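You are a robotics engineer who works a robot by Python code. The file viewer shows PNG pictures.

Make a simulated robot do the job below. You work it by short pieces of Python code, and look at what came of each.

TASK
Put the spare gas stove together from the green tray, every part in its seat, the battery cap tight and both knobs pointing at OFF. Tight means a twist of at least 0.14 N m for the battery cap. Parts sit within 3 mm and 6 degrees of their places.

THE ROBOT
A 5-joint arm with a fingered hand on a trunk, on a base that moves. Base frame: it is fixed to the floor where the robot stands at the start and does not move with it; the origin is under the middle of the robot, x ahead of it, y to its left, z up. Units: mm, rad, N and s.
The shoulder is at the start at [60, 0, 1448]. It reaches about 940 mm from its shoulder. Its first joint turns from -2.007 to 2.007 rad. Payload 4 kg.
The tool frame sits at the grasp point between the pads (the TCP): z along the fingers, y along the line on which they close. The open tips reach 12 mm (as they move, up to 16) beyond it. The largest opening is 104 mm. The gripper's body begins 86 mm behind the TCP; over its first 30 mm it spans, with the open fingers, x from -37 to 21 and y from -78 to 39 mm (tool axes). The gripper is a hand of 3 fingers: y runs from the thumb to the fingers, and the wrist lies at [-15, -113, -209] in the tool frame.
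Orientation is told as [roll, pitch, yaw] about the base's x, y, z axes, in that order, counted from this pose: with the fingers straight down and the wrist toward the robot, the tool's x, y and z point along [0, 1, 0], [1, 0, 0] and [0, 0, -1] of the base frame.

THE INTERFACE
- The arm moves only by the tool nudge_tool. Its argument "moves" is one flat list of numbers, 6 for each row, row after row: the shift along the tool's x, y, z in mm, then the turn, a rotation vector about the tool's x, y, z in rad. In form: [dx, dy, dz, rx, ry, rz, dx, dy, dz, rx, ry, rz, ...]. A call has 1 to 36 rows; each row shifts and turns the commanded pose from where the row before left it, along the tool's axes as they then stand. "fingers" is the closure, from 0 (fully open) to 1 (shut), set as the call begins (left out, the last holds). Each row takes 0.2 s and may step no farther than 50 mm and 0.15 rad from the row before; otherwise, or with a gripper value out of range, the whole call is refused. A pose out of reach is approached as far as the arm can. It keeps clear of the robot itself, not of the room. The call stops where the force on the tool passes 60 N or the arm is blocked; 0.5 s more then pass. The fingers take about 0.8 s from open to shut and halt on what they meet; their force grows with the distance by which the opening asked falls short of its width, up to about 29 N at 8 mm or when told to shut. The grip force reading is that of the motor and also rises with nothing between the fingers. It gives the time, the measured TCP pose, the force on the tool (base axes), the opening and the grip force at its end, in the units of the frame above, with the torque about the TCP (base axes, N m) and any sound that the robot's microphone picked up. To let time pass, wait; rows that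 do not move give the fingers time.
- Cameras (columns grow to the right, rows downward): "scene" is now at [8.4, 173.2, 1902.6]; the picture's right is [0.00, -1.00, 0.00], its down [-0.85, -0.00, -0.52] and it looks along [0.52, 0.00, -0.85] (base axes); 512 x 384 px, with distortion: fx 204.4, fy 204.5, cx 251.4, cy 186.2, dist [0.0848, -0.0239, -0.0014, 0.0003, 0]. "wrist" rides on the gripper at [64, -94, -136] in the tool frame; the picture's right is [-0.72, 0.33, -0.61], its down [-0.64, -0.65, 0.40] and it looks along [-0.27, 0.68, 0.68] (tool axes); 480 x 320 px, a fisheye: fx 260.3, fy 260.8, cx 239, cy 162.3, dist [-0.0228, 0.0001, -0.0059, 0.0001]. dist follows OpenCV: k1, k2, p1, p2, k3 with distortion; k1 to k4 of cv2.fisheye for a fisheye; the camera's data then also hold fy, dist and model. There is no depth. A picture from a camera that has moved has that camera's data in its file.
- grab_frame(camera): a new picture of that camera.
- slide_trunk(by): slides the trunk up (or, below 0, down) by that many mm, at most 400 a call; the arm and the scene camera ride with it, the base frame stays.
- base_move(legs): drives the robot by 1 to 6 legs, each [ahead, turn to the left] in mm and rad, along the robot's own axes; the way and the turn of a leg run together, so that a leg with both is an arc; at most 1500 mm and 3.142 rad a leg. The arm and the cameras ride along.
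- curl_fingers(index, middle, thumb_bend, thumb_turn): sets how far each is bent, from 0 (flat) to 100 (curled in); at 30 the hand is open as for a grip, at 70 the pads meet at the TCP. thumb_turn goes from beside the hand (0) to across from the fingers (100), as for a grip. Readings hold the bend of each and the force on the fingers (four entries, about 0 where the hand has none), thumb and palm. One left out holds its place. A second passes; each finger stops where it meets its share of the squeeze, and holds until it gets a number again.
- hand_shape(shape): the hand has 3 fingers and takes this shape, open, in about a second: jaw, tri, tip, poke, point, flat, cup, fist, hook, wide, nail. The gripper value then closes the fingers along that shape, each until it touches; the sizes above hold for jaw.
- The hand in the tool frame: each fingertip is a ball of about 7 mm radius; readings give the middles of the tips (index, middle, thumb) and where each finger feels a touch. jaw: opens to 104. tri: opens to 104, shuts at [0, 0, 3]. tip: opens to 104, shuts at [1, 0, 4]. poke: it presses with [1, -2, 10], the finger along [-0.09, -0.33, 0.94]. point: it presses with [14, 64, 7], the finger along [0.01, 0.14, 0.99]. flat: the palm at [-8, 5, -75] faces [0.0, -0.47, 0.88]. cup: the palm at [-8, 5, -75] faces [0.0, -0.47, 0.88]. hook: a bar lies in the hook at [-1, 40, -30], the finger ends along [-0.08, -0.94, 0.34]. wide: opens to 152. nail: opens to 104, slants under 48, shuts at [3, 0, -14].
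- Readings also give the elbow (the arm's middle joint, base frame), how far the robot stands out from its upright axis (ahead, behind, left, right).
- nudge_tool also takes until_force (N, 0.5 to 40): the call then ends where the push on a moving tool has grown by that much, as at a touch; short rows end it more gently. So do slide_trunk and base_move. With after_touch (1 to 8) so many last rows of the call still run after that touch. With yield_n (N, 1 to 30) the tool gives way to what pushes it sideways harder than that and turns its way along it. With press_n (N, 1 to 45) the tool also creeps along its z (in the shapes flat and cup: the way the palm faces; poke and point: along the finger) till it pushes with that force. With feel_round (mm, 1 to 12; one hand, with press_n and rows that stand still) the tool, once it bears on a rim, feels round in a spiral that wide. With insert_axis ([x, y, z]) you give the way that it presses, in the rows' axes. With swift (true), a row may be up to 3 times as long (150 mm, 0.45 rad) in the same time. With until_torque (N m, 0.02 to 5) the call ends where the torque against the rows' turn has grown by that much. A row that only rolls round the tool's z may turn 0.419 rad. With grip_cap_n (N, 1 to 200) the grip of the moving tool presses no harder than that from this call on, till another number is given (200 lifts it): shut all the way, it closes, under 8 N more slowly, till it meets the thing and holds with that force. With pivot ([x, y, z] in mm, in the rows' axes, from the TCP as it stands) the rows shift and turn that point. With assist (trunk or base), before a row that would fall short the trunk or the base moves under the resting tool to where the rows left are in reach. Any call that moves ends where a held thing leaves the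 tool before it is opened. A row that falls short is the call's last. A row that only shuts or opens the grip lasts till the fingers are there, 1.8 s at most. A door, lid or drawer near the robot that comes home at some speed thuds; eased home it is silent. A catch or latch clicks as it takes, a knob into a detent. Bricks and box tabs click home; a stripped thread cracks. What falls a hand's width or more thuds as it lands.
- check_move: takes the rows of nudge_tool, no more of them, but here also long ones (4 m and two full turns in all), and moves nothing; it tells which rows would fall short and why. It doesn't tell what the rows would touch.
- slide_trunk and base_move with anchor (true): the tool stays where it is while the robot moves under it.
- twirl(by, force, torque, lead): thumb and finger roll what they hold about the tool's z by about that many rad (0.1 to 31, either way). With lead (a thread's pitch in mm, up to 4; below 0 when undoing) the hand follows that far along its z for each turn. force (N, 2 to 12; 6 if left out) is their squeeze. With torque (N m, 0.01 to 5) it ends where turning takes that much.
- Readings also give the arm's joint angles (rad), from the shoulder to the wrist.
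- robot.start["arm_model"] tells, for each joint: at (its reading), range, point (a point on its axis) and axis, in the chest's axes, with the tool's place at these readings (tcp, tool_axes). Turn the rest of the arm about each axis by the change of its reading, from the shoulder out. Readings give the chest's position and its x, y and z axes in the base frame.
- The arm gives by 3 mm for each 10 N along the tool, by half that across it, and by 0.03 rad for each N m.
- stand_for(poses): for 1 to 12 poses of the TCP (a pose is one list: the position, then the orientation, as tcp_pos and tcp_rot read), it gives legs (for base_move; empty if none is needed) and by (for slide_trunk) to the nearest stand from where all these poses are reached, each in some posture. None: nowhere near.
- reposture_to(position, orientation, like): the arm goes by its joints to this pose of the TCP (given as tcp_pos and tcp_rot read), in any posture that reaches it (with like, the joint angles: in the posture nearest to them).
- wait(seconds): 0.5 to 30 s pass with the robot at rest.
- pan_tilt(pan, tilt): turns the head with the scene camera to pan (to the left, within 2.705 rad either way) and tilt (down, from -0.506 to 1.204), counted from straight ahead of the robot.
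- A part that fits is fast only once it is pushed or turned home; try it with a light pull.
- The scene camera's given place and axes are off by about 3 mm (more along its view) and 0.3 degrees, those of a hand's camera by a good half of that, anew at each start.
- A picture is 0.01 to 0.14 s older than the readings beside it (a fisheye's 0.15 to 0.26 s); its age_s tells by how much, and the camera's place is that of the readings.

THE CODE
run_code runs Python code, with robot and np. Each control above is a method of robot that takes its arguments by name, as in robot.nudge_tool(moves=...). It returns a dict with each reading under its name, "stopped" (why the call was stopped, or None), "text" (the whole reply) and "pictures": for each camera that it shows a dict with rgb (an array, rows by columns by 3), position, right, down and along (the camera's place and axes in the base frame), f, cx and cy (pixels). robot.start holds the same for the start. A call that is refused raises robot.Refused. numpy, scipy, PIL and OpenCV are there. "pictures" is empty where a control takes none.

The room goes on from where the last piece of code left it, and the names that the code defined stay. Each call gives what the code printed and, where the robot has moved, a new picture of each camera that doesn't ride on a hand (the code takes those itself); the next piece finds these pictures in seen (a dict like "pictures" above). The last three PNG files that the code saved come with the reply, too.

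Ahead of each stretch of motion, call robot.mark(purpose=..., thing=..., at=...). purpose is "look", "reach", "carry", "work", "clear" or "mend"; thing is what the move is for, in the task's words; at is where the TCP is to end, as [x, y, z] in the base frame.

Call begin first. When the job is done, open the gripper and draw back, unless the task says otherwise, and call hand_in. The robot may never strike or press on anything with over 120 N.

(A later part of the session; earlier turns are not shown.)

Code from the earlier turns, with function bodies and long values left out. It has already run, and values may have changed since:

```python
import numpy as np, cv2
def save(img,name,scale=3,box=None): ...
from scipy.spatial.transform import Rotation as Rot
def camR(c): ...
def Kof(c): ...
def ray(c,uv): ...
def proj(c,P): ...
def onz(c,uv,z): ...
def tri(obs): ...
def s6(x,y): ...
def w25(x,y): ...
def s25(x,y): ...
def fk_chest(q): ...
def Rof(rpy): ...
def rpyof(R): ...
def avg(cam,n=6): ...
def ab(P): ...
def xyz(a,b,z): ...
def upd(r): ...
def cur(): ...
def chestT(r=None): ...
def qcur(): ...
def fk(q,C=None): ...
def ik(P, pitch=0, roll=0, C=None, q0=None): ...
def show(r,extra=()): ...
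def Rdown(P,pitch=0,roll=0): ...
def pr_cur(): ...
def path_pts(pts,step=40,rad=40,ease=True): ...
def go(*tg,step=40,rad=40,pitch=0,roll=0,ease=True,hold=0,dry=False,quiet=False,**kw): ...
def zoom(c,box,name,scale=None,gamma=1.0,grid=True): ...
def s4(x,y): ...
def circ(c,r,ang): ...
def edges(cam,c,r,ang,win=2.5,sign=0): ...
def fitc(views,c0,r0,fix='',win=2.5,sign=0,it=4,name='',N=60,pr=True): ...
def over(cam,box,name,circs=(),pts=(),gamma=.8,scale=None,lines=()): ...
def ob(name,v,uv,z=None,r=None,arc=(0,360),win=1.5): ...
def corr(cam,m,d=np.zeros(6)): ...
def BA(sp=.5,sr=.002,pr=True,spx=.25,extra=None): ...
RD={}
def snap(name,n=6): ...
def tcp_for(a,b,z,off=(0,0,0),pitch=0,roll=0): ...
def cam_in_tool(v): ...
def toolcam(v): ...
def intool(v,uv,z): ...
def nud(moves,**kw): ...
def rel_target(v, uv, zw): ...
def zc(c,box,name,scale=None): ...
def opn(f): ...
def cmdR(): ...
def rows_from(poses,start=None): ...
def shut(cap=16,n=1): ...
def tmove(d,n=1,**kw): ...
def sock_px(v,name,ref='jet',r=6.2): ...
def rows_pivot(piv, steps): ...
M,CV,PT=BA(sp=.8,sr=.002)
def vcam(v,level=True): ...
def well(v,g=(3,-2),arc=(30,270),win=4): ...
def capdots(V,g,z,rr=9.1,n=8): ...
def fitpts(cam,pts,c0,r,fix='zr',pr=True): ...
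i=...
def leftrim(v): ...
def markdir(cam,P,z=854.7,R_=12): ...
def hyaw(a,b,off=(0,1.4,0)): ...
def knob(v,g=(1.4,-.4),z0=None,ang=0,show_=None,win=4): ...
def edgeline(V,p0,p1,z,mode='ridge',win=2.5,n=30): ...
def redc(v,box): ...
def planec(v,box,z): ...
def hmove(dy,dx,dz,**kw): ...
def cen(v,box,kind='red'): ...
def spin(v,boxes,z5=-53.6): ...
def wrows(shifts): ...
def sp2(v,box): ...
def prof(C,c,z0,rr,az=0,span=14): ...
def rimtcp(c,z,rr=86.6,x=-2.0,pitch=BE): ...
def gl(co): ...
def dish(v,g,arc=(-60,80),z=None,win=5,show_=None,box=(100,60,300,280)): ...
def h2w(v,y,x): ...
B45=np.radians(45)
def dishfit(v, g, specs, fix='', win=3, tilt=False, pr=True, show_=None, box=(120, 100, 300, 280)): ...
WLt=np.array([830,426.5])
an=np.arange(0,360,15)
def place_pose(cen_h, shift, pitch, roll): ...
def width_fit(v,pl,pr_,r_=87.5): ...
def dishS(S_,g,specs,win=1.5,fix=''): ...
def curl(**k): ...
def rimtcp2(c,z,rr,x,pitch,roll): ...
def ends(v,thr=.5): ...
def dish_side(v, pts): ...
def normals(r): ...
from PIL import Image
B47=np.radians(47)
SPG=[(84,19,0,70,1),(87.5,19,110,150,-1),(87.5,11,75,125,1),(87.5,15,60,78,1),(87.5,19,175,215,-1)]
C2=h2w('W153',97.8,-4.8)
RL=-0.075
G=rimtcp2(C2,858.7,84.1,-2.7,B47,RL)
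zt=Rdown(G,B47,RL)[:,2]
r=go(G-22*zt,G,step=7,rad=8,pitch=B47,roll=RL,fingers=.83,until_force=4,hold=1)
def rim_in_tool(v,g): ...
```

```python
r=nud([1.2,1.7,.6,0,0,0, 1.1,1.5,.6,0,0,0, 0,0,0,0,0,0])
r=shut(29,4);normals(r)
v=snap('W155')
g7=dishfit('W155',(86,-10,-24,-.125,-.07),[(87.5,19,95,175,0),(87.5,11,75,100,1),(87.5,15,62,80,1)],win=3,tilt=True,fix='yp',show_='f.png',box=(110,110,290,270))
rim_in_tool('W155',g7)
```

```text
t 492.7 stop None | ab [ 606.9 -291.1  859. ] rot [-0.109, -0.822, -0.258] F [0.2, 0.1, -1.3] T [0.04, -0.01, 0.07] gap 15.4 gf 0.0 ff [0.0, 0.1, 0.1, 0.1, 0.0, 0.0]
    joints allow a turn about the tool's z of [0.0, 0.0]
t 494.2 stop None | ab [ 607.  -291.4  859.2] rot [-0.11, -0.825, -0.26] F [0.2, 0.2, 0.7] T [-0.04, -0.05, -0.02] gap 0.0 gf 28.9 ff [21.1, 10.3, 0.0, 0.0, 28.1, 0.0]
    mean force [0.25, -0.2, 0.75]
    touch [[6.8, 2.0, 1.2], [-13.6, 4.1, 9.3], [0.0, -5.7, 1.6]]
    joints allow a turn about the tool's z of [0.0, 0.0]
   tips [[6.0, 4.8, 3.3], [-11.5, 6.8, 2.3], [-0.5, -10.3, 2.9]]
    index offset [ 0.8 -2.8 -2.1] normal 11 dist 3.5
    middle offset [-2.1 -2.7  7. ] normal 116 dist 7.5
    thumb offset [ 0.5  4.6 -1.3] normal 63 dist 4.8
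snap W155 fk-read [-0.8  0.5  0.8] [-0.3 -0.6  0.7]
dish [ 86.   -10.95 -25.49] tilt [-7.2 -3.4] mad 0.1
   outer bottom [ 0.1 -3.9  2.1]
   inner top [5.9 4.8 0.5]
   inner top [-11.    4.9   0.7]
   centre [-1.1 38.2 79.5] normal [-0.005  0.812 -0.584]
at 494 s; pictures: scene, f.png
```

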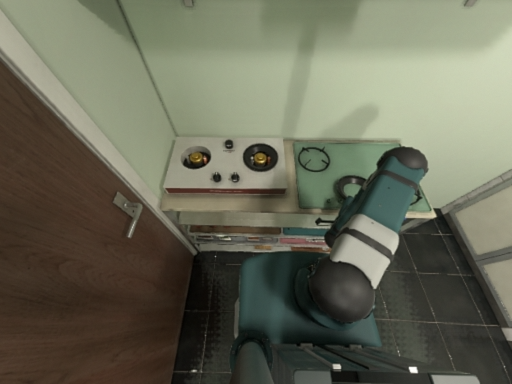

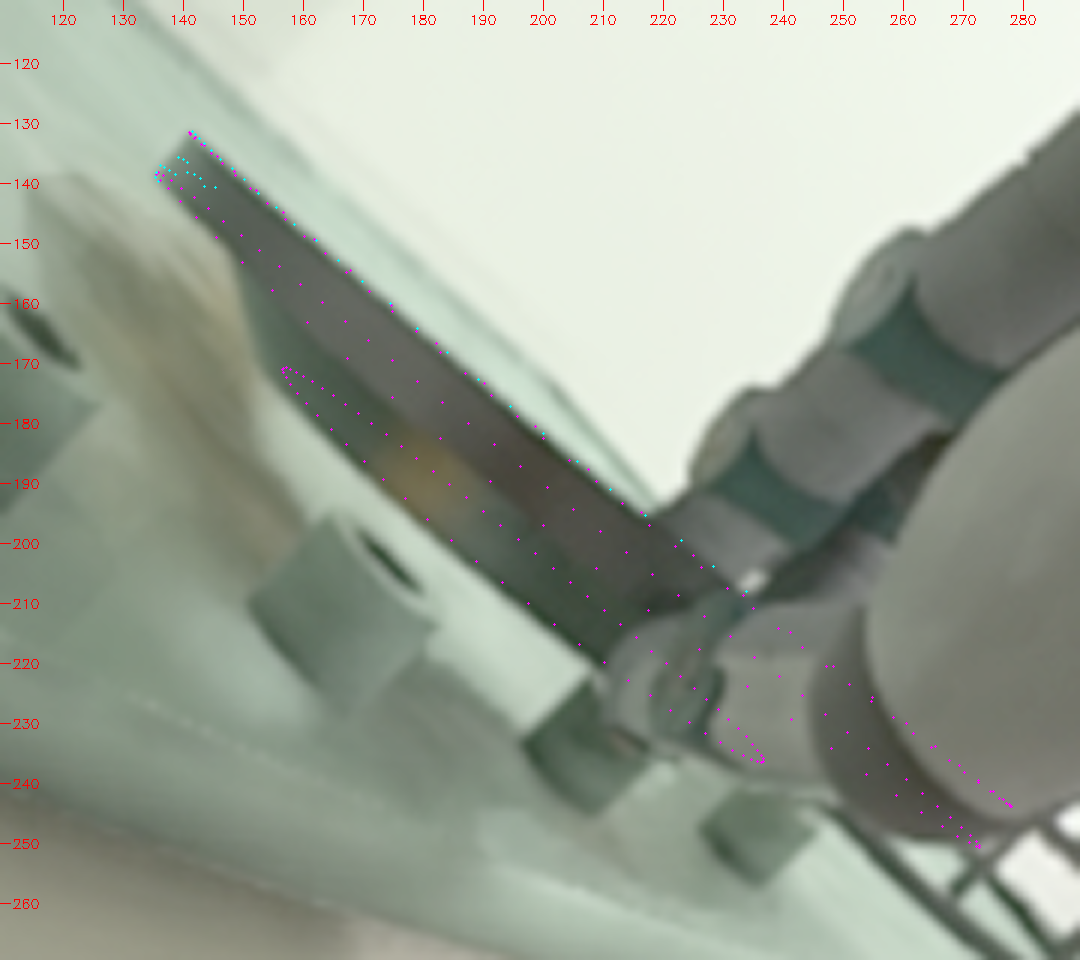

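```python
robot.mark(purpose='carry',thing='second drip dish to the left burner well',at=[float(x) for x in rimtcp(WLt,912,rr=86,x=-2,pitch=B45)])
r=nud(wrows([(0,0,3),(0,0,5),(0,0,5),(0,0,3)]));normals(r)
v=snap('W156')
SPH=[(87.5,19,95,175,0),(87.5,11,75,100,1),(87.5,15,62,80,1)]
g8=dishfit('W156',g7,SPH,win=4,tilt=True,fix='yp',show_='f.png',box=(110,110,290,270))
r=upd(robot.wait(seconds=2));show(r)
if 'touch' in r: normals(r)
print(r['fingertips'])
v=snap('W157')
g9=dishfit('W157',g8,SPH,win=4,tilt=True,fix='yp',show_='w.png',box=(110,110,290,270))
```

```text
t 495.3 stop None | ab [ 606.4 -290.7  875.9] rot [-0.108, -0.822, -0.263] F [0.5, 0.2, 0.2] T [0.0, 0.02, -0.03] gap 0.0 gf 28.6 ff [21.3, 9.4, 0.0, 0.1, 26.9, 0.0]
    touch [[5.8, 2.5, 1.4], [-13.2, 4.0, 4.8], [0.1, -5.3, 1.1]]
    joints allow a turn about the tool's z of [0.0, 0.0]
    index offset [-0.2 -2.3 -1.9] normal 8 dist 3.0
    middle offset [-1.7 -2.8  2.5] normal 89 dist 3.8
    thumb offset [ 1.1  3.8 -1.5] normal 69 dist 4.1
snap W156 fk-read [-0.2  0.1 -0.2] [ 0.6 -0.9  2.1]
dish [ 86.    -9.97 -22.45] tilt [-7.2 -8.3] mad 0.43
t 497.3 stop None | ab [ 606.4 -290.5  875.7] rot [-0.108, -0.822, -0.263] F [0.0, -0.3, 0.0] T [0.01, -0.01, -0.01] gap 0.0 gf 29.3 ff [21.5, 9.6, 0.0, 0.0, 27.0, 0.0]
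    mean force [0.25, -0.24, -0.37]
    touch [[6.4, 3.2, 0.5], [-12.9, 5.1, 5.9], [0.0, -4.8, 0.9]]
    index offset [ 0.4 -1.6 -2.8] normal -13 dist 3.2
    middle offset [-1.4 -1.7  3.6] normal 112 dist 4.0
    thumb offset [ 1.   4.3 -1.7] normal 69 dist 4.6
[[6.0, 4.8, 3.3], [-11.5, 6.8, 2.3], [-1.0, -9.1, 2.6]]
snap W157 fk-read [-0.1 -0.1  0. ] [ 0.5 -0.9  2.1]
dish [ 86.    -8.82 -21.51] tilt [-7.2 -9.8] mad 0.43
at 497 s; pictures: scene, f.png, w.png
```

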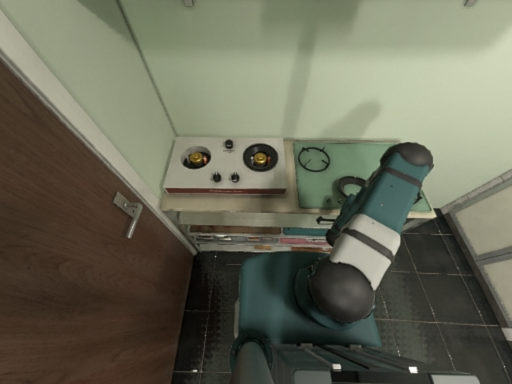

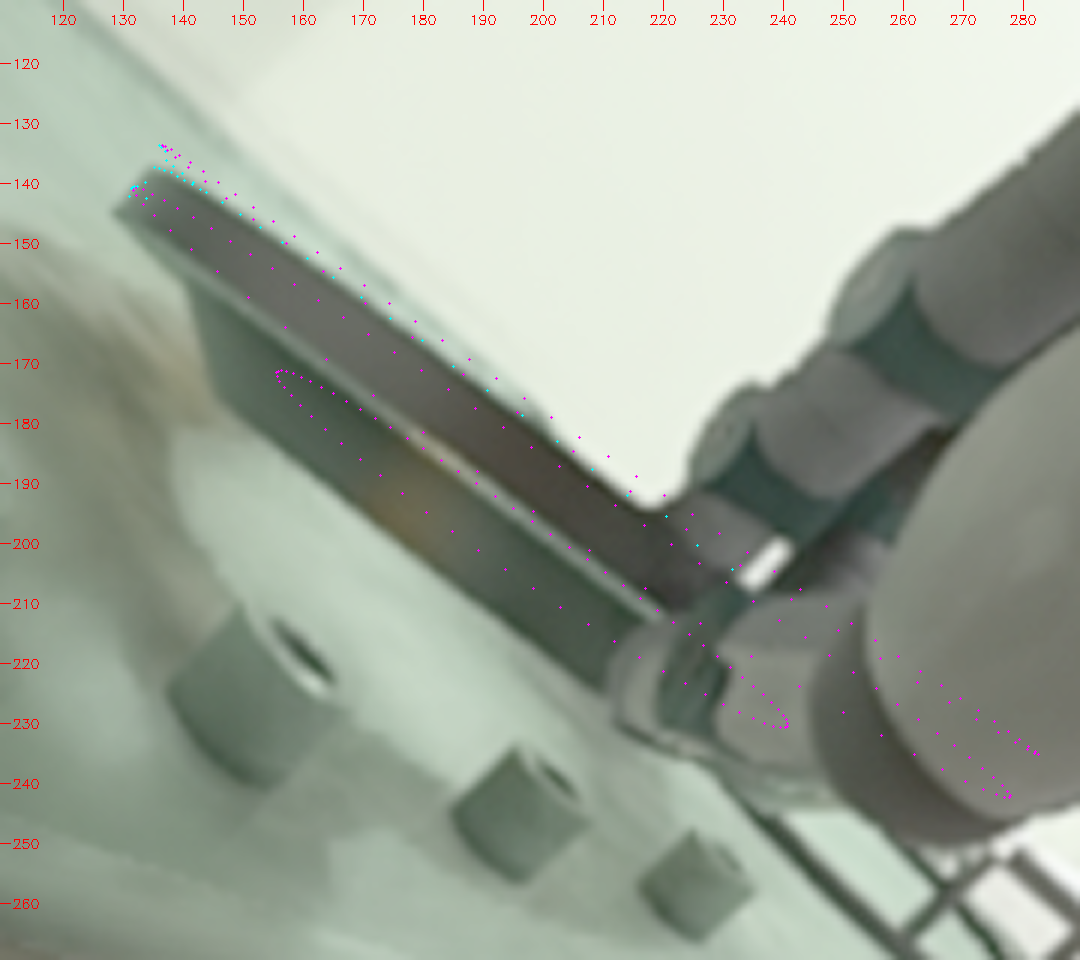

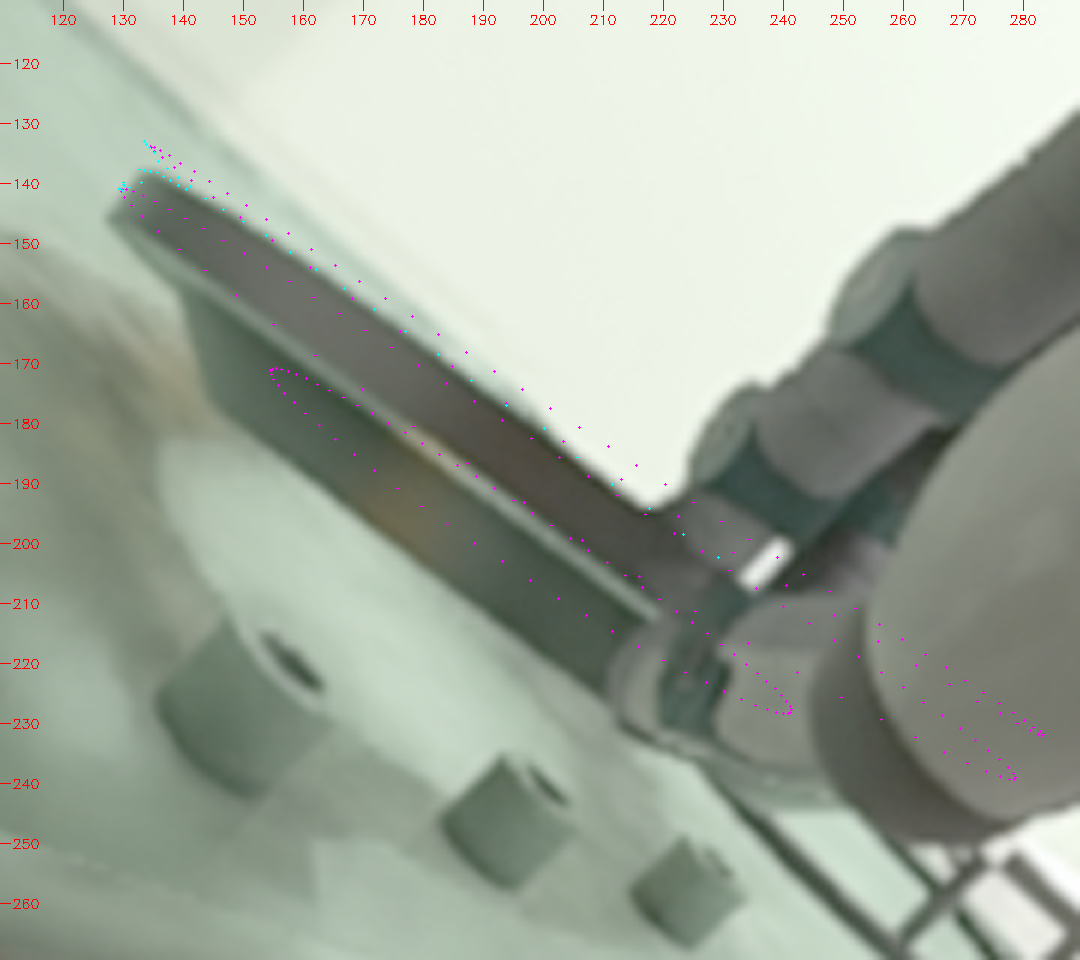

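```python
SPI=[(87.5,19,95,160,1),(87.5,11,100,160,0),(87.5,15,64,80,1),(87.5,11,55,80,1)]
for nm in ('W156','W157'):
    g9=dishfit(nm,(84,-9,-33,-.22,-.06),SPI,win=3,tilt=True,fix='y',show_='w.png',box=(110,110,290,270))
    rim_in_tool(nm,g9)
print([ (k,RD[k].get('mean force')) for k in RD if RD[k].get('mean force') and RD[k]['time']>360])
```

```text
dish [ 84.    -9.22 -33.91] tilt [-13.5  -3.8] mad 0.2
   outer bottom [-0.  -2.7  2. ]
   inner top [6.  5.9 1.2]
   inner top [-10.8   6.5   1.7]
   centre [ 0.9 30.9 83.5] normal [ 0.013  0.869 -0.494]
dish [ 84.    -8.78 -34.72] tilt [-14.2  -4.2] mad 0.2
   outer bottom [-0.2 -2.4  2.1]
   inner top [6.  6.2 1.4]
   inner top [-10.9   7.    2. ]
   centre [ 1.4 30.3 84. ] normal [ 0.021  0.875 -0.484]
[('W100', [-0.43, 0.24, 1.11]), ('W101', [-0.05, -0.17, -0.32]), ('W104', [0.05, 0.05, 1.02]), ('W105', [0.38, -0.1, -1.59]), ('W117', [-0.28, 0.22, 1.49]), ('W119', [0.05, -0.17, -0.91]), ('W120', [0.05, -0.17, -0.91]), ('W124', [-0.25, 0.35, 1.36]), ('W128', [0.07, 0.27, 1.77]), ('W130', [0.17, 0.15, -1.32]), ('W136', [-0.73, 0.08, 1.16]), ('W137', [-0.56, 0.2, 0.0]), ('W139', [-0.5, 0.28, 0.52]), ('W140', [-0.5, 0.28, 0.52]), ('W144', [-0.96, 0.13, 2.5]), ('W146', [-0.82, 0.27, 1.93]), ('W155', [0.25, -0.2, 0.75]), ('W157', [0.25, -0.24, -0.37])]
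at 497 s; pictures: w.png
```

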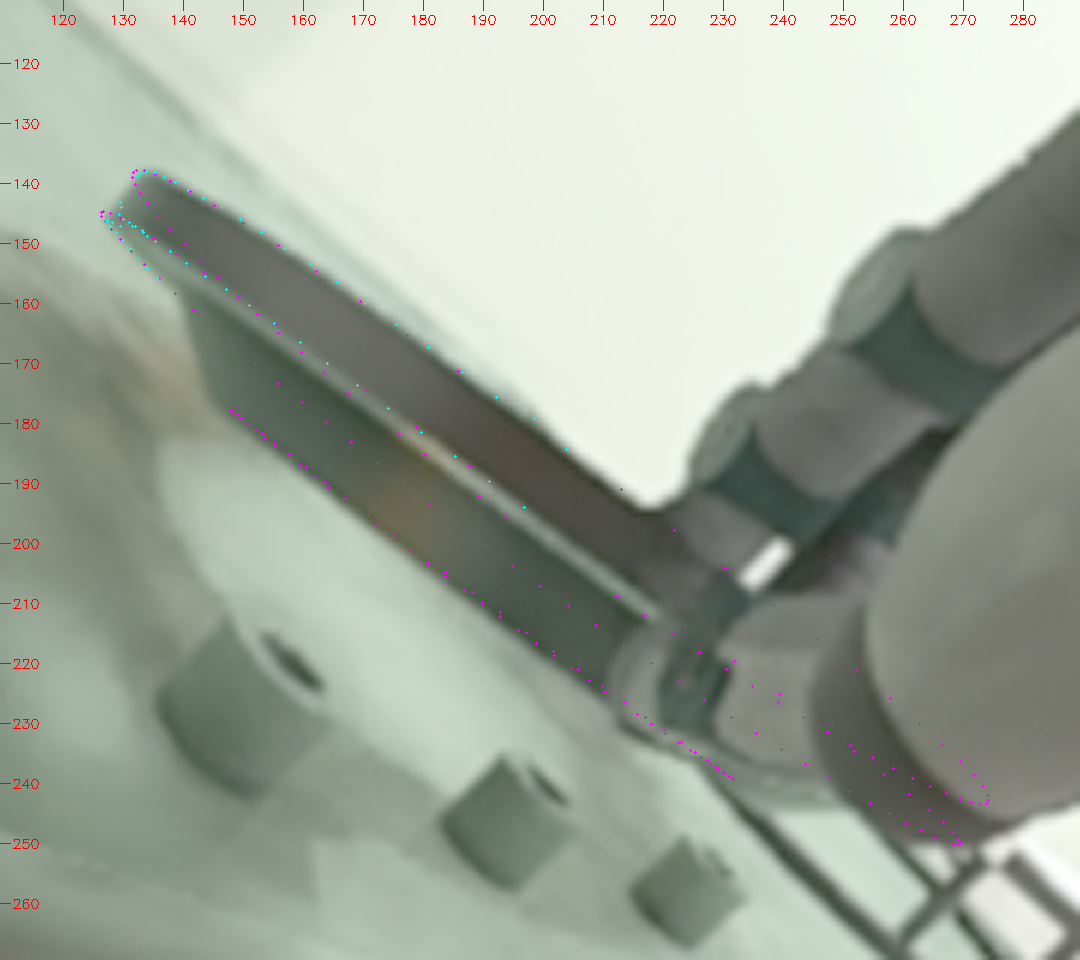

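```python
p0=cur()[0]
A1=hmove(8,0,22);A2=hmove(24,0,52)
r=go(A1,A2,step=9,rad=20,pitch=B47,roll=-0.03,hold=3)
if 'touch' in r: normals(r)
print(r['fingertips'])
v=snap('W158')
im=(255*(np.clip(v['rgb'].astype(float)/255,0,1))**.6).astype(np.uint8)
Image.fromarray(im).resize((1440,960),Image.BICUBIC).save('w.png')
```

```text
t 499.8 stop None | ab [ 628.  -302.7  928. ] rot [-0.046, -0.821, -0.307] F [0.0, 1.0, -0.8] T [-0.01, 0.07, -0.01] gap 0.0 gf 29.0 ff [18.3, 9.7, 0.1, 0.0, 25.6, 0.0]
    mean force [0.14, -0.08, -1.19]
    touch [[6.1, 1.5, -2.0], [-12.7, 4.0, 3.1], [-0.9, -4.0, 0.2]]
    joints allow a turn about the tool's z of [0.0, 0.0]
   err [1.  0.6 0.3]
    index offset [ 0.6 -1.6 -5.7] normal -27 dist 5.9
    middle offset [-2.6 -2.2  0.1] normal 50 dist 2.2
    thumb offset [ 1.5  4.3 -1.6] normal 67 dist 4.6
[[5.5, 3.1, 3.7], [-10.1, 6.2, 3.0], [-2.4, -8.3, 1.8]]
snap W158 fk-read [-0.8  0.1 -0.5] [-0.8  2.1 -0.3]
at 500 s; pictures: scene, w.png
```

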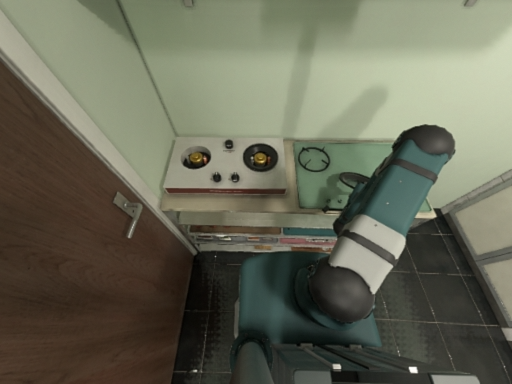

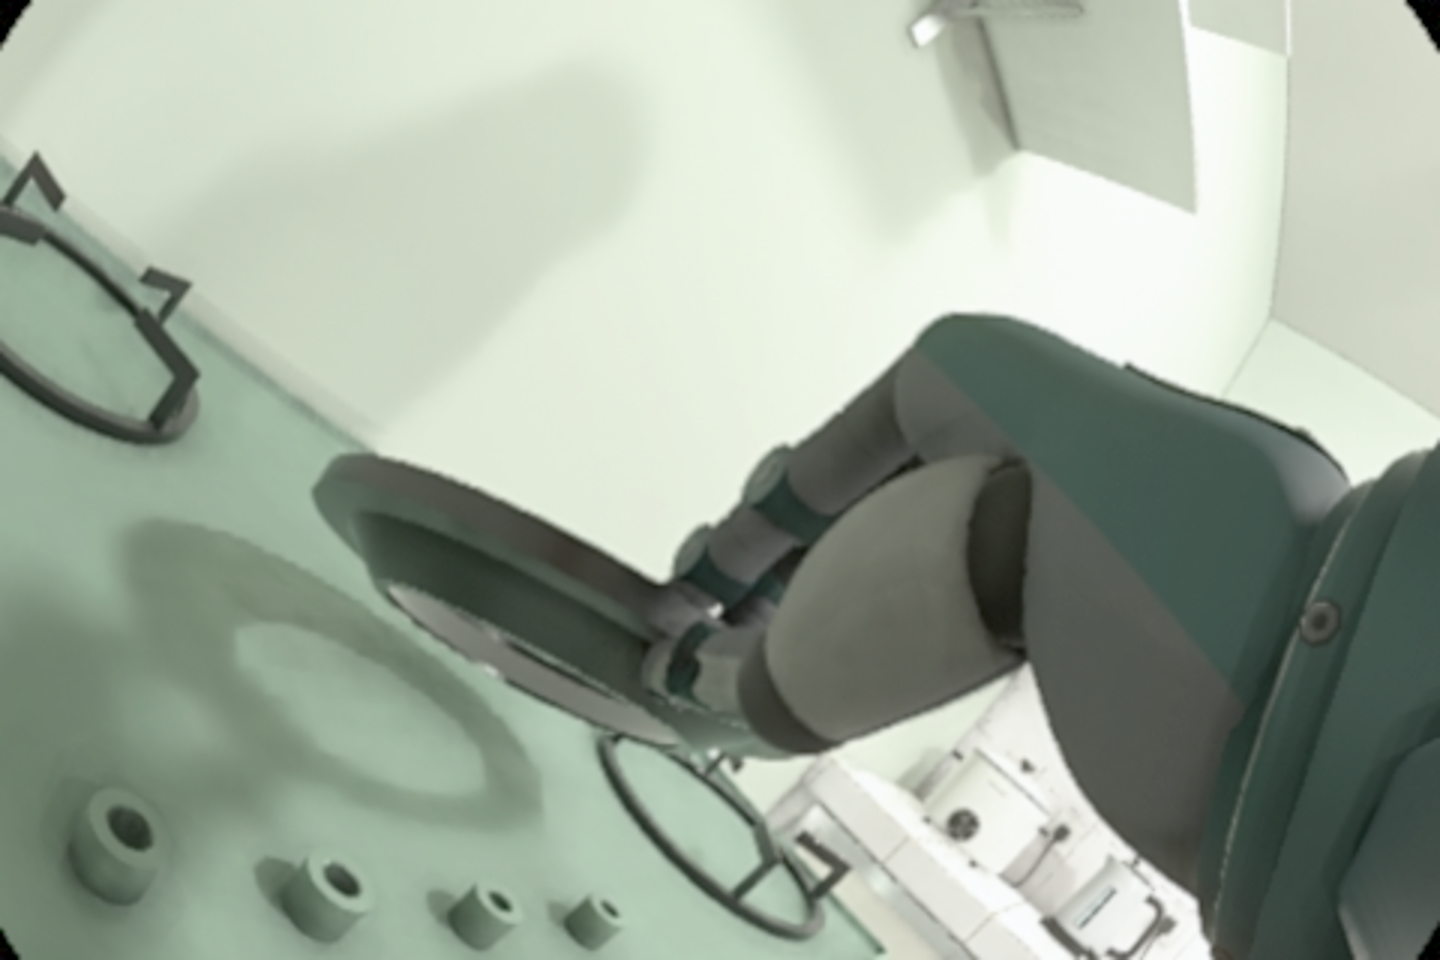

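```python
SPJ=[(87.5,19,95,160,1),(87.5,11,45,80,1),(87.5,15,64,80,1),(51.5,0,-60,60,0),(51.5,0,100,200,0)]
best=None
for t0 in (-.35,-.42,-.5):
    for q0 in (-.05,-.15,-.25):
        c0=Rot.from_rotvec([q0,-t0,0]).apply([87,0,-13])+[2,-3,0]
        g=dishfit('W158',(c0[0],c0[1],c0[2],t0,q0),SPJ,win=6,tilt=True,fix='y')
zoom(CV['W158'],(95,130,295,270),'w.png',gamma=.45)
```

```text
dish [ 79.27   1.58 -48.9 ] tilt [-19.3  -8.2] mad 0.53
dish [ 79.29  -3.98 -43.5 ] tilt [-22.4  -9.3] mad 0.49
dish [ 79.34   9.86 -49.54] tilt [-20.1 -12. ] mad 1.03
dish [ 76.14   2.21 -54.16] tilt [-28.3  -6.6] mad 0.44
dish [ 76.17   2.24 -54.18] tilt [-28.3  -6.6] mad 0.43
dish [ 76.23 -14.16 -45.22] tilt [-22.4 -16. ] mad 0.97
dish [ 72.12   2.57 -52.85] tilt [-28.2  -7.3] mad 0.26
dish [ 72.16   2.56 -52.86] tilt [-28.2  -7.3] mad 0.24
dish [ 72.24 -17.21 -50.86] tilt [-26.9  -9.8] mad 0.61
at 500 s; pictures: w.png
```

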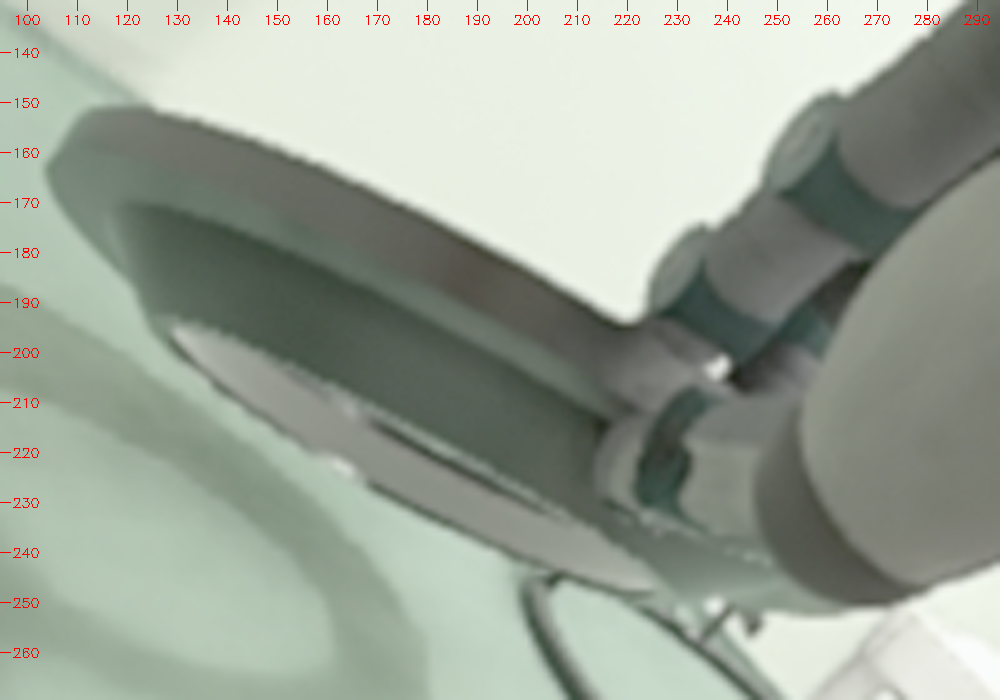

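```python
ga=dishfit('W158',(72.1,2.6,-52.9,-.492,-.127),SPJ,win=3,tilt=True,fix='y',show_='f.png',box=(95,130,295,270))
r=upd(robot.wait(seconds=1.5));show(r)
if 'touch' in r: normals(r)
print(r['fingertips'])
v=snap('W159')
gb=dishfit('W159',ga,SPJ,win=5,tilt=True,fix='y',show_='w.png',box=(95,130,295,270))
```

```text
dish [ 72.1    2.53 -52.83] tilt [-28.2  -7.3] mad 0.24
t 501.3 stop None | ab [ 628.  -302.8  928. ] rot [-0.046, -0.821, -0.307] F [-0.2, -0.3, -1.6] T [0.04, 0.08, -0.01] gap 0.0 gf 28.6 ff [19.4, 10.7, 0.0, 0.1, 26.6, 0.0]
    mean force [0.16, 0.0, -1.09]
    touch [[6.4, 1.9, -2.0], [-14.5, 2.7, 3.2], [-0.2, -4.4, 0.7]]
    index offset [ 0.9 -1.2 -5.7] normal -31 dist 5.8
    middle offset [-1.3 -3.6  0.5] normal 55 dist 3.6
    thumb offset [ 1.2  4.  -1.3] normal 65 dist 4.2
[[5.5, 3.1, 3.7], [-13.2, 6.3, 2.7], [-1.4, -8.4, 2.0]]
snap W159 fk-read [-0.7  0.2 -0.5] [-0.8  2.1 -0.3]
dish [ 72.1    0.5  -52.82] tilt [-28.5  -4.5] mad 0.31
at 501 s; pictures: scene, f.png, w.png
```

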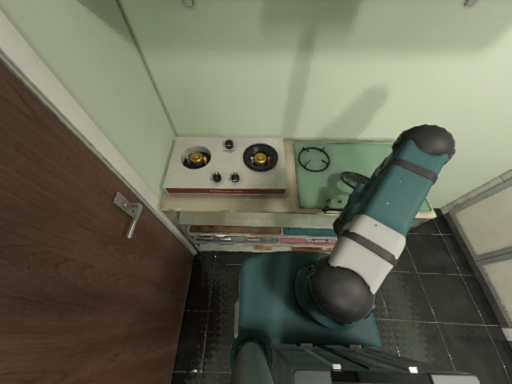

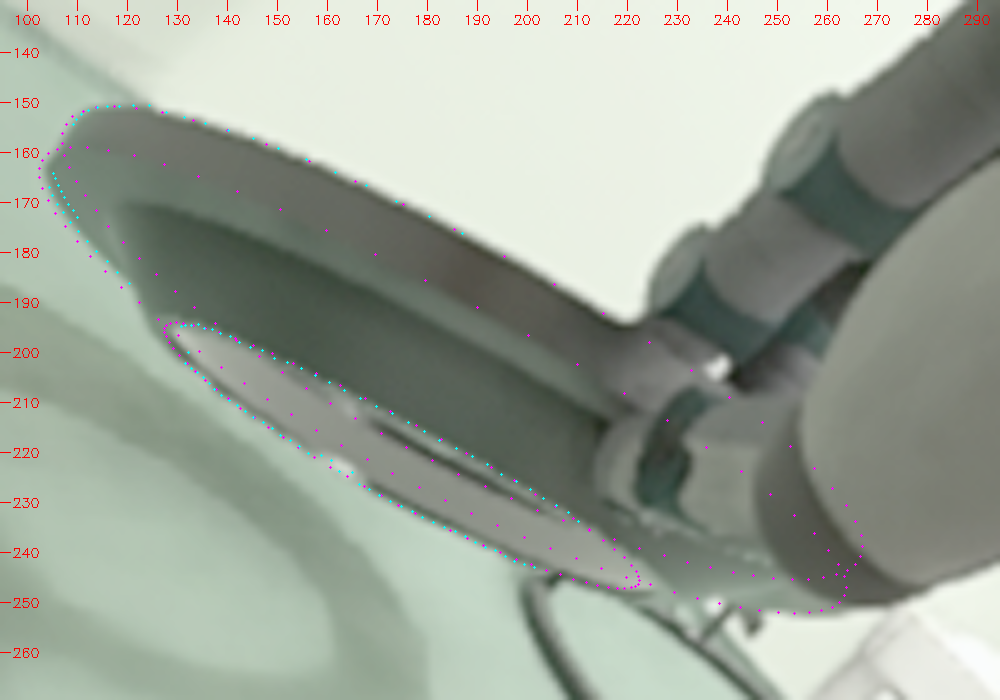

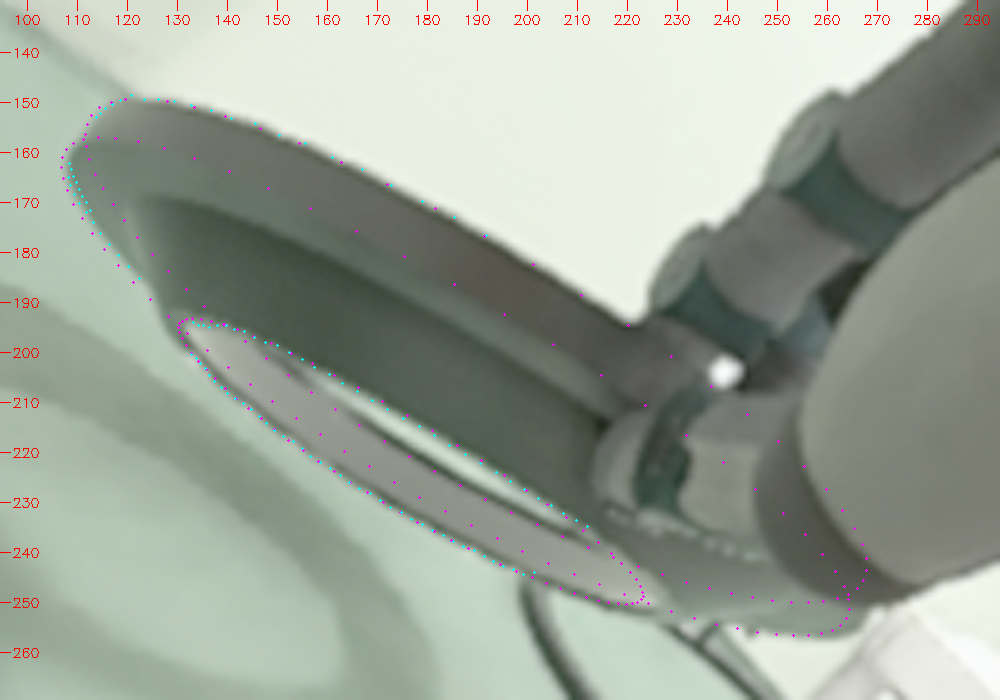

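```python
H=rimtcp(WLt,1004,rr=64,x=0,pitch=B45);print(ab(H))
W=[xyz(640,-285,1005),xyz(705,-60,1048),xyz(772,300,1045),H]
print(go(*W,step=28,rad=70,pitch=B45,dry=True)['text'][:200])
r=go(*W,step=28,rad=70,pitch=B45,hold=2)
if 'touch' in r: normals(r)
print(r['fingertips'])
v=snap('W160')
gb2=dishfit('W160',(71,3,-55,-.53,-.05),SPJ,win=6,tilt=True,fix='y',show_='f.png',box=(70,130,295,300))
im=(255*(np.clip(v['rgb'].astype(float)/255,0,1))**.6).astype(np.uint8)
Image.fromarray(im).resize((1440,960),Image.BICUBIC).save('w.png')
```

```text
[ 777.753  389.528 1004.   ]
every row is in reach
fingertips at the last pose, as now bent (base frame): [[634.0, 600.0, 1004.0], [650.0, 589.0, 1006.0], [634.0, 588.0, 997.0]]
t 508.7 stop None | ab [ 776.6  389.5 1005.1] rot [-0.004, -0.787, 0.905] F [-0.5, -0.2, -1.0] T [-0.04, 0.02, 0.0] gap 0.0 gf 29.4 ff [18.7, 10.8, 0.0, 0.0, 26.9, 0.0]
    mean force [-0.07, 0.07, -1.11]
    touch [[7.1, 2.3, -2.6], [-11.9, 2.5, 3.9], [-0.3, -4.0, 1.4]]
    joints allow a turn about the tool's z of [0.0, 0.0]
   err [-1.1 -0.3  1.1]
    index offset [ 0.  -1.4 -7. ] normal -34 dist 7.1
    middle offset [-1.7 -3.4  1.3] normal 66 dist 3.6
    thumb offset [ 0.1  4.5 -1.2] normal 60 dist 4.7
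[[7.1, 3.7, 4.4], [-10.2, 5.9, 2.6], [-0.4, -8.5, 2.6]]
snap W160 fk-read [ 0.6 -0.1 -0.5] [ 1.1  0.  -0.3]
dish [ 71.     9.9  -56.72] tilt [-31.1  -2.9] mad 0.37
at 509 s; pictures: scene, f.png, w.png
```

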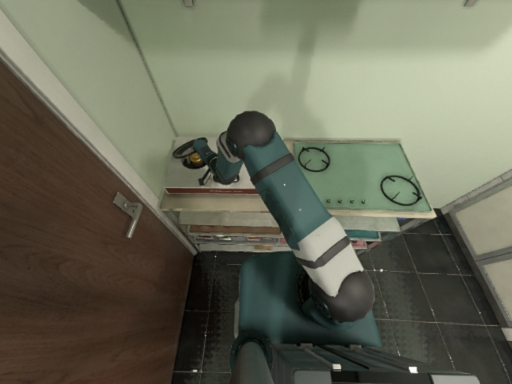

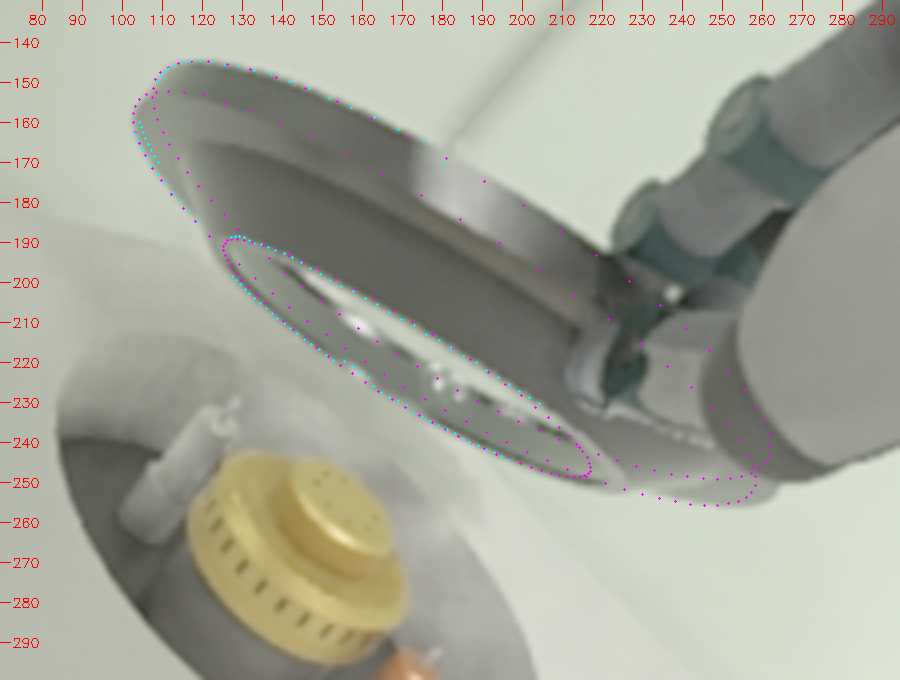

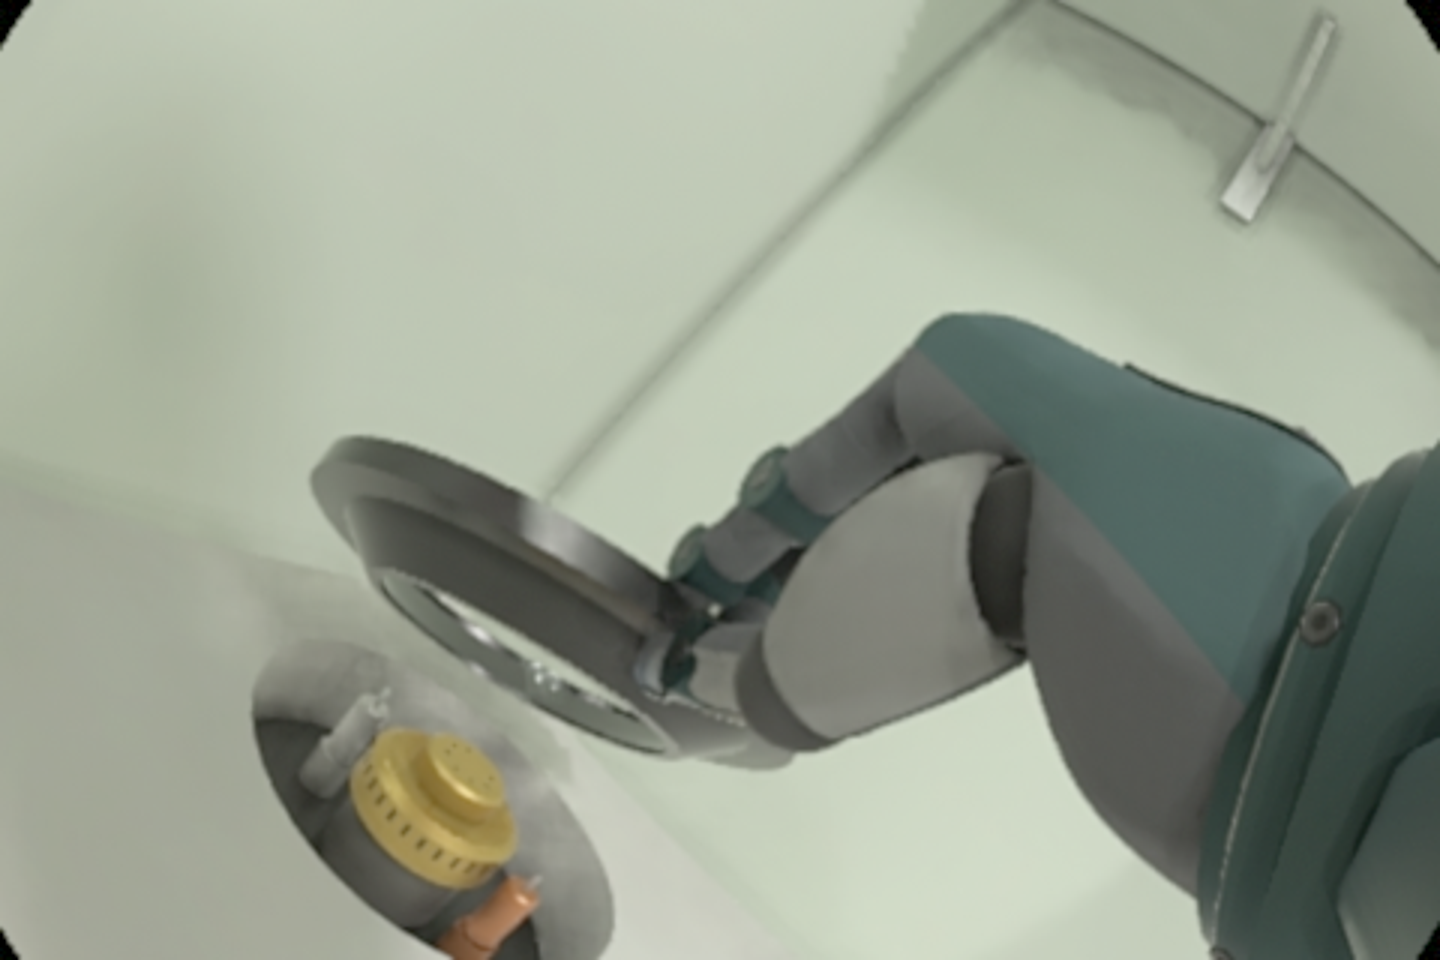

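```python
SPK=[(87.5,19,85,150,1),(87.5,11,40,75,1),(87.5,11,-85,-55,1),(53.5,0,-50,40,1)]
gk=dishfit('W160',(66,8,-55,-.54,-.05),SPK,win=4,tilt=True,show_='f.png',box=(70,130,295,300))
rim_in_tool('W160',gk)
gk2=dishfit('W160',(69,8,-55,-.54,-.05),SPK,win=4,tilt=True,fix='y')
rim_in_tool('W160',gk2)
zoom(CV['W160'],(70,130,295,320),'w.png',gamma=.6)
```

```text
dish [ 72.16   9.74 -56.72] tilt [-31.2  -3. ] mad 0.18
   outer bottom [0.1 0.  2.6]
   inner top [6.  8.2 3.7]
   inner top [-10.9   9.8   6.4]
   centre [11.2  9.3 89.6] normal [ 0.049  0.971 -0.236]
dish [ 69.     9.22 -55.49] tilt [-31.   -3.3] mad 0.19
   outer bottom [ 0.1 -1.6 -0.5]
   inner top [6.  6.6 0.5]
   inner top [-10.9   8.2   3.1]
   centre [10.7  7.9 86.5] normal [ 0.053  0.97  -0.239]
at 509 s; pictures: f.png, w.png
```

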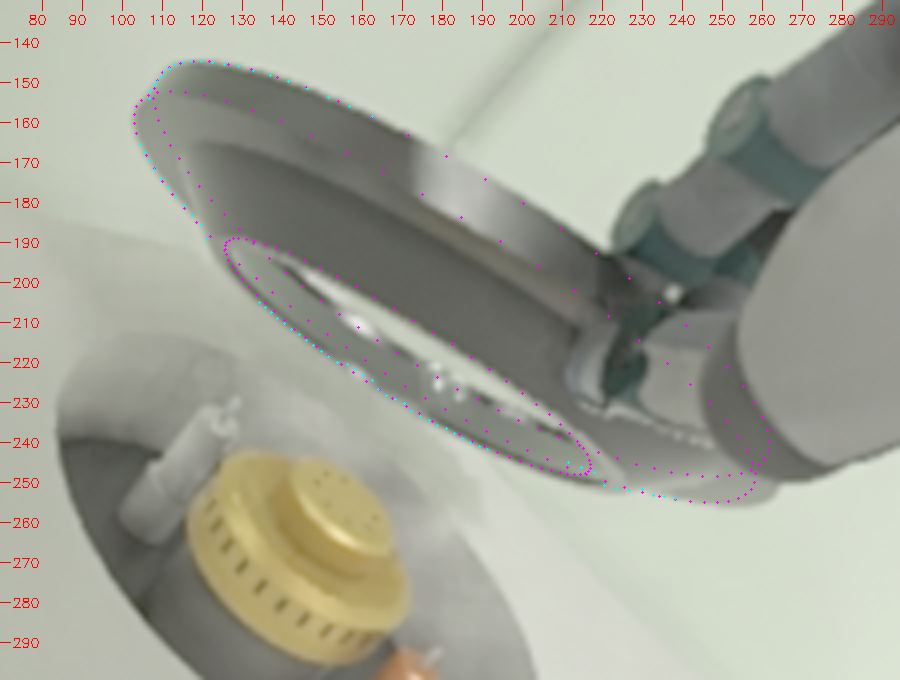

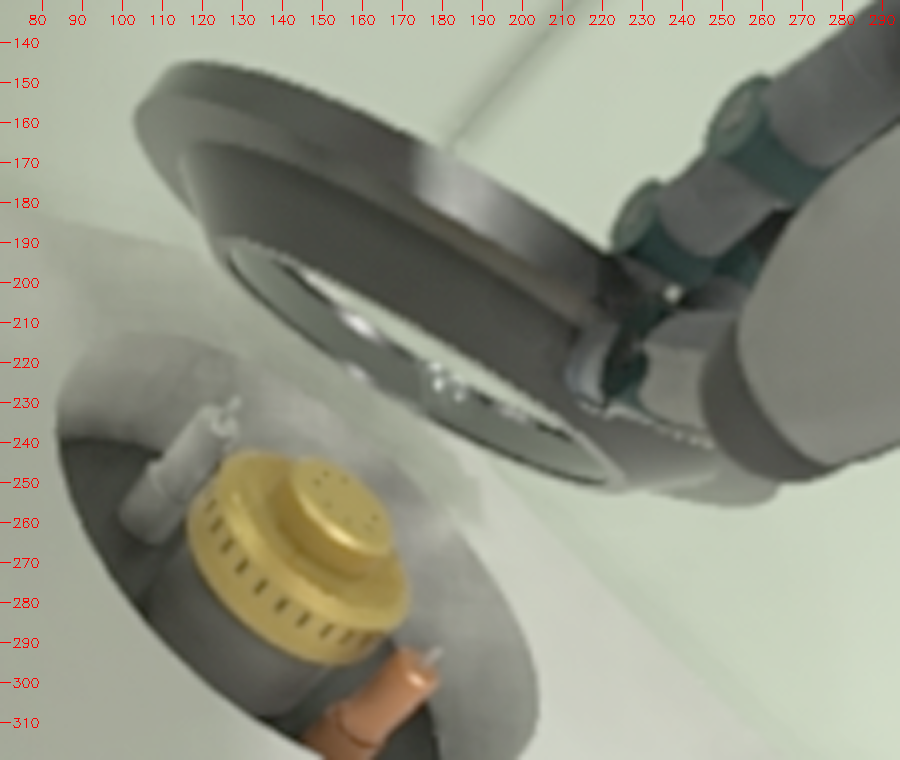

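```python
V=vcam('W160')
wf=fitc([(V,75,200),(V,-95,-35)],(66,-1,-111),75.07,fix='r',win=4,name='well')
wf2=fitc([(V,75,200),(V,-95,-35)],(66,-1,-111),75.07,fix='rz',win=4,name='well')
print(h2w('W160',wf[0],wf[1]))
over(V,(70,190,230,320),'f.png',circs=[(wf[:3],75.07)],gamma=.6)
gk=dishfit('W160',(67.5,9,-55,-.54,-.05),SPK,win=3,tilt=True,fix='y');rim_in_tool('W160',gk)
Rd=Rot.from_rotvec([gk[4],-gk[3],0]).as_matrix();an=np.radians(np.arange(-180,180,.5))
L=np.c_[87.5*np.cos(an),87.5*np.sin(an),np.full(len(an),11)]@Rd.T+gk[:3];i=L[:,2].argmin();print('lowest',L[i].round(1),np.degrees(an[i]),'rel well',(L[i]-wf[:3]).round(1))
```

```text
well [  69.05   -1.43 -110.59   75.07] n 112 mad 0.07
well [  69.55   -1.62 -111.     75.07] n 112 mad 0.08
[833.704 428.423]
Traceback (most recent call last):
  File "code240", line 6, in <module>
    over(V,(70,190,230,320),'f.png',circs=[(wf[:3],75.07)],gamma=.6)
    ~~~~^^^^^^^^^^^^^^^^^^^^^^^^^^^^^^^^^^^^^^^^^^^^^^^^^^^^^^^^^^^^
  File "code13", line 31, in over
    for p in f(proj(cam,circ(x[:3],x[3],np.linspace(0,2*np.pi,48,endpoint=False)))): cv2.circle(im,tuple(int(v) for v in p),1,(255,0,255),-1)
                                   ~^^^
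IndexError: tuple index out of range
at 509 s; pictures: none, as the robot has not moved
```

```python
gk=dishfit('W160',(67.5,9,-55,-.54,-.05),SPK,win=3,tilt=True,fix='y');rim_in_tool('W160',gk)
def lowest(gk):
    Rd=Rot.from_rotvec([gk[4],-gk[3],0]).as_matrix();an=np.radians(np.arange(-180,180,.5))
    L=np.c_[87.5*np.cos(an),87.5*np.sin(an),np.full(len(an),11)]@Rd.T+gk[:3];i=L[:,2].argmin()
    c11=gk[:3]+Rd@[0,0,11];u=(L[i]-c11)[:2];u/=np.linalg.norm(u)
    return L[i],u,L[i][:2]-87.5*u,np.degrees(np.arccos(Rd[2,2]))
L,u,cflat,tl=lowest(gk);print('lowest',L.round(1),'dir',u.round(2),'centre when hinged flat',cflat.round(1),'tilt',tl,'well',wf[:3].round(1))
# TCP in the dish frame
Rd=Rot.from_rotvec([gk[4],-gk[3],0]).as_matrix();print('tcp in dish',(Rd.T@(np.array([2.1,-1.1,0])-gk[:3])).round(1))
```

```text
dish [ 67.5    8.97 -54.94] tilt [-30.9  -3.3] mad 0.18
   outer bottom [-0.2 -2.4 -1.9]
   inner top [ 6.2  5.7 -0.9]
   inner top [-11.1   7.3   1.7]
   centre [10.4  7.3 85.1] normal [ 0.054  0.969 -0.241]
lowest [147.7  17.4 -90.7] dir [0.99 0.1 ] centre when hinged flat [60.6  8.3] tilt 31.103879514103706 well [  69.1   -1.4 -110.6]
tcp in dish [-84.2 -12.1  12.9]
at 509 s; pictures: none, as the robot has not moved
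```

```python
p,R=cur();Lv=Rot.from_euler('z',rpyof(R)[2]).as_matrix();off=np.array([2.1,-1.1,0])
gk[0]+=1.0
cT=R.T@Lv@(gk[:3]-off);RT=R.T@Lv@Rot.from_rotvec([gk[4],-gk[3],0]).as_matrix()
well=p+Lv@(np.array([68.6,-1.3,-110.6])-off)
RL=0.04
Q=p.copy()
for _ in range(8):
    Rn=Rdown(Q,B45,RL);c=Q+Rn@cT;n=(Rn@RT)[:,2];c11=c+11*n
    d=np.array([0,0,-1.])+n*n[2];d/=np.linalg.norm(d);Lw=c11+87.5*d;uw=np.r_[d[:2]/np.linalg.norm(d[:2]),0]
    Q=Q+well-(Lw-87.5*uw)
t0=np.arccos(n[2]);ax=np.cross([0,0,1.],uw)
def hinge(t): return Lw+Rot.from_rotvec(ax*(t-t0)).apply(Q-Lw)
print(ab(Q).round(1),np.degrees(t0),[ab(hinge(np.radians(t))).round(1) for t in (24,19,14,9,5)],ab(well))
r=go(Q+[0,0,7],Q,hinge(np.radians(25)),hinge(np.radians(20)),hinge(np.radians(15)),step=8,rad=6,pitch=B45,roll=RL,until_force=5,hold=1)
if 'touch' in r: normals(r)
v=snap('W161')
im=(255*(np.clip(v['rgb'].astype(float)/255,0,1))**.6).astype(np.uint8)
Image.fromarray(im).resize((1440,960),Image.BICUBIC).save('w.png')
```

```text
[788.5 384.5 984.8] 31.03095846495291 [array([780.5, 378.6, 966. ]), array([776. , 375.3, 952.1]), array([772.4, 372.7, 937.6]), array([769.9, 370.9, 922.9]), array([768.6, 369.9, 910.9])] [830.915 427.942 894.5  ]
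t 512.2 stop None | ab [771.8 373.1 942.1] rot [0.051, -0.797, 0.845] F [-1.4, -1.7, 2.5] T [0.33, -0.32, 0.01] gap 0.0 gf 29.5 ff [19.9, 14.7, 0.0, 0.1, 32.2, 0.1]
    touch [[6.4, 1.0, 5.0], [-8.2, 2.3, 10.0], [0.5, -7.4, -2.2]]
    joints allow a turn about the tool's z of [0.0, 0.0]
   err [-1.2 -0.4  1.5]
    index offset [ 0.2 -3.1  0.9] normal 62 dist 3.2
    middle offset [ 2.5 -3.9  6.8] normal 106 dist 7.8
    thumb offset [-0.6  2.3 -5.3] normal 112 dist 5.8
snap W161 fk-read [-1.1  0.8 -1.4] [0.3 1.1 0.4]
at 512 s; pictures: scene, w.png
```

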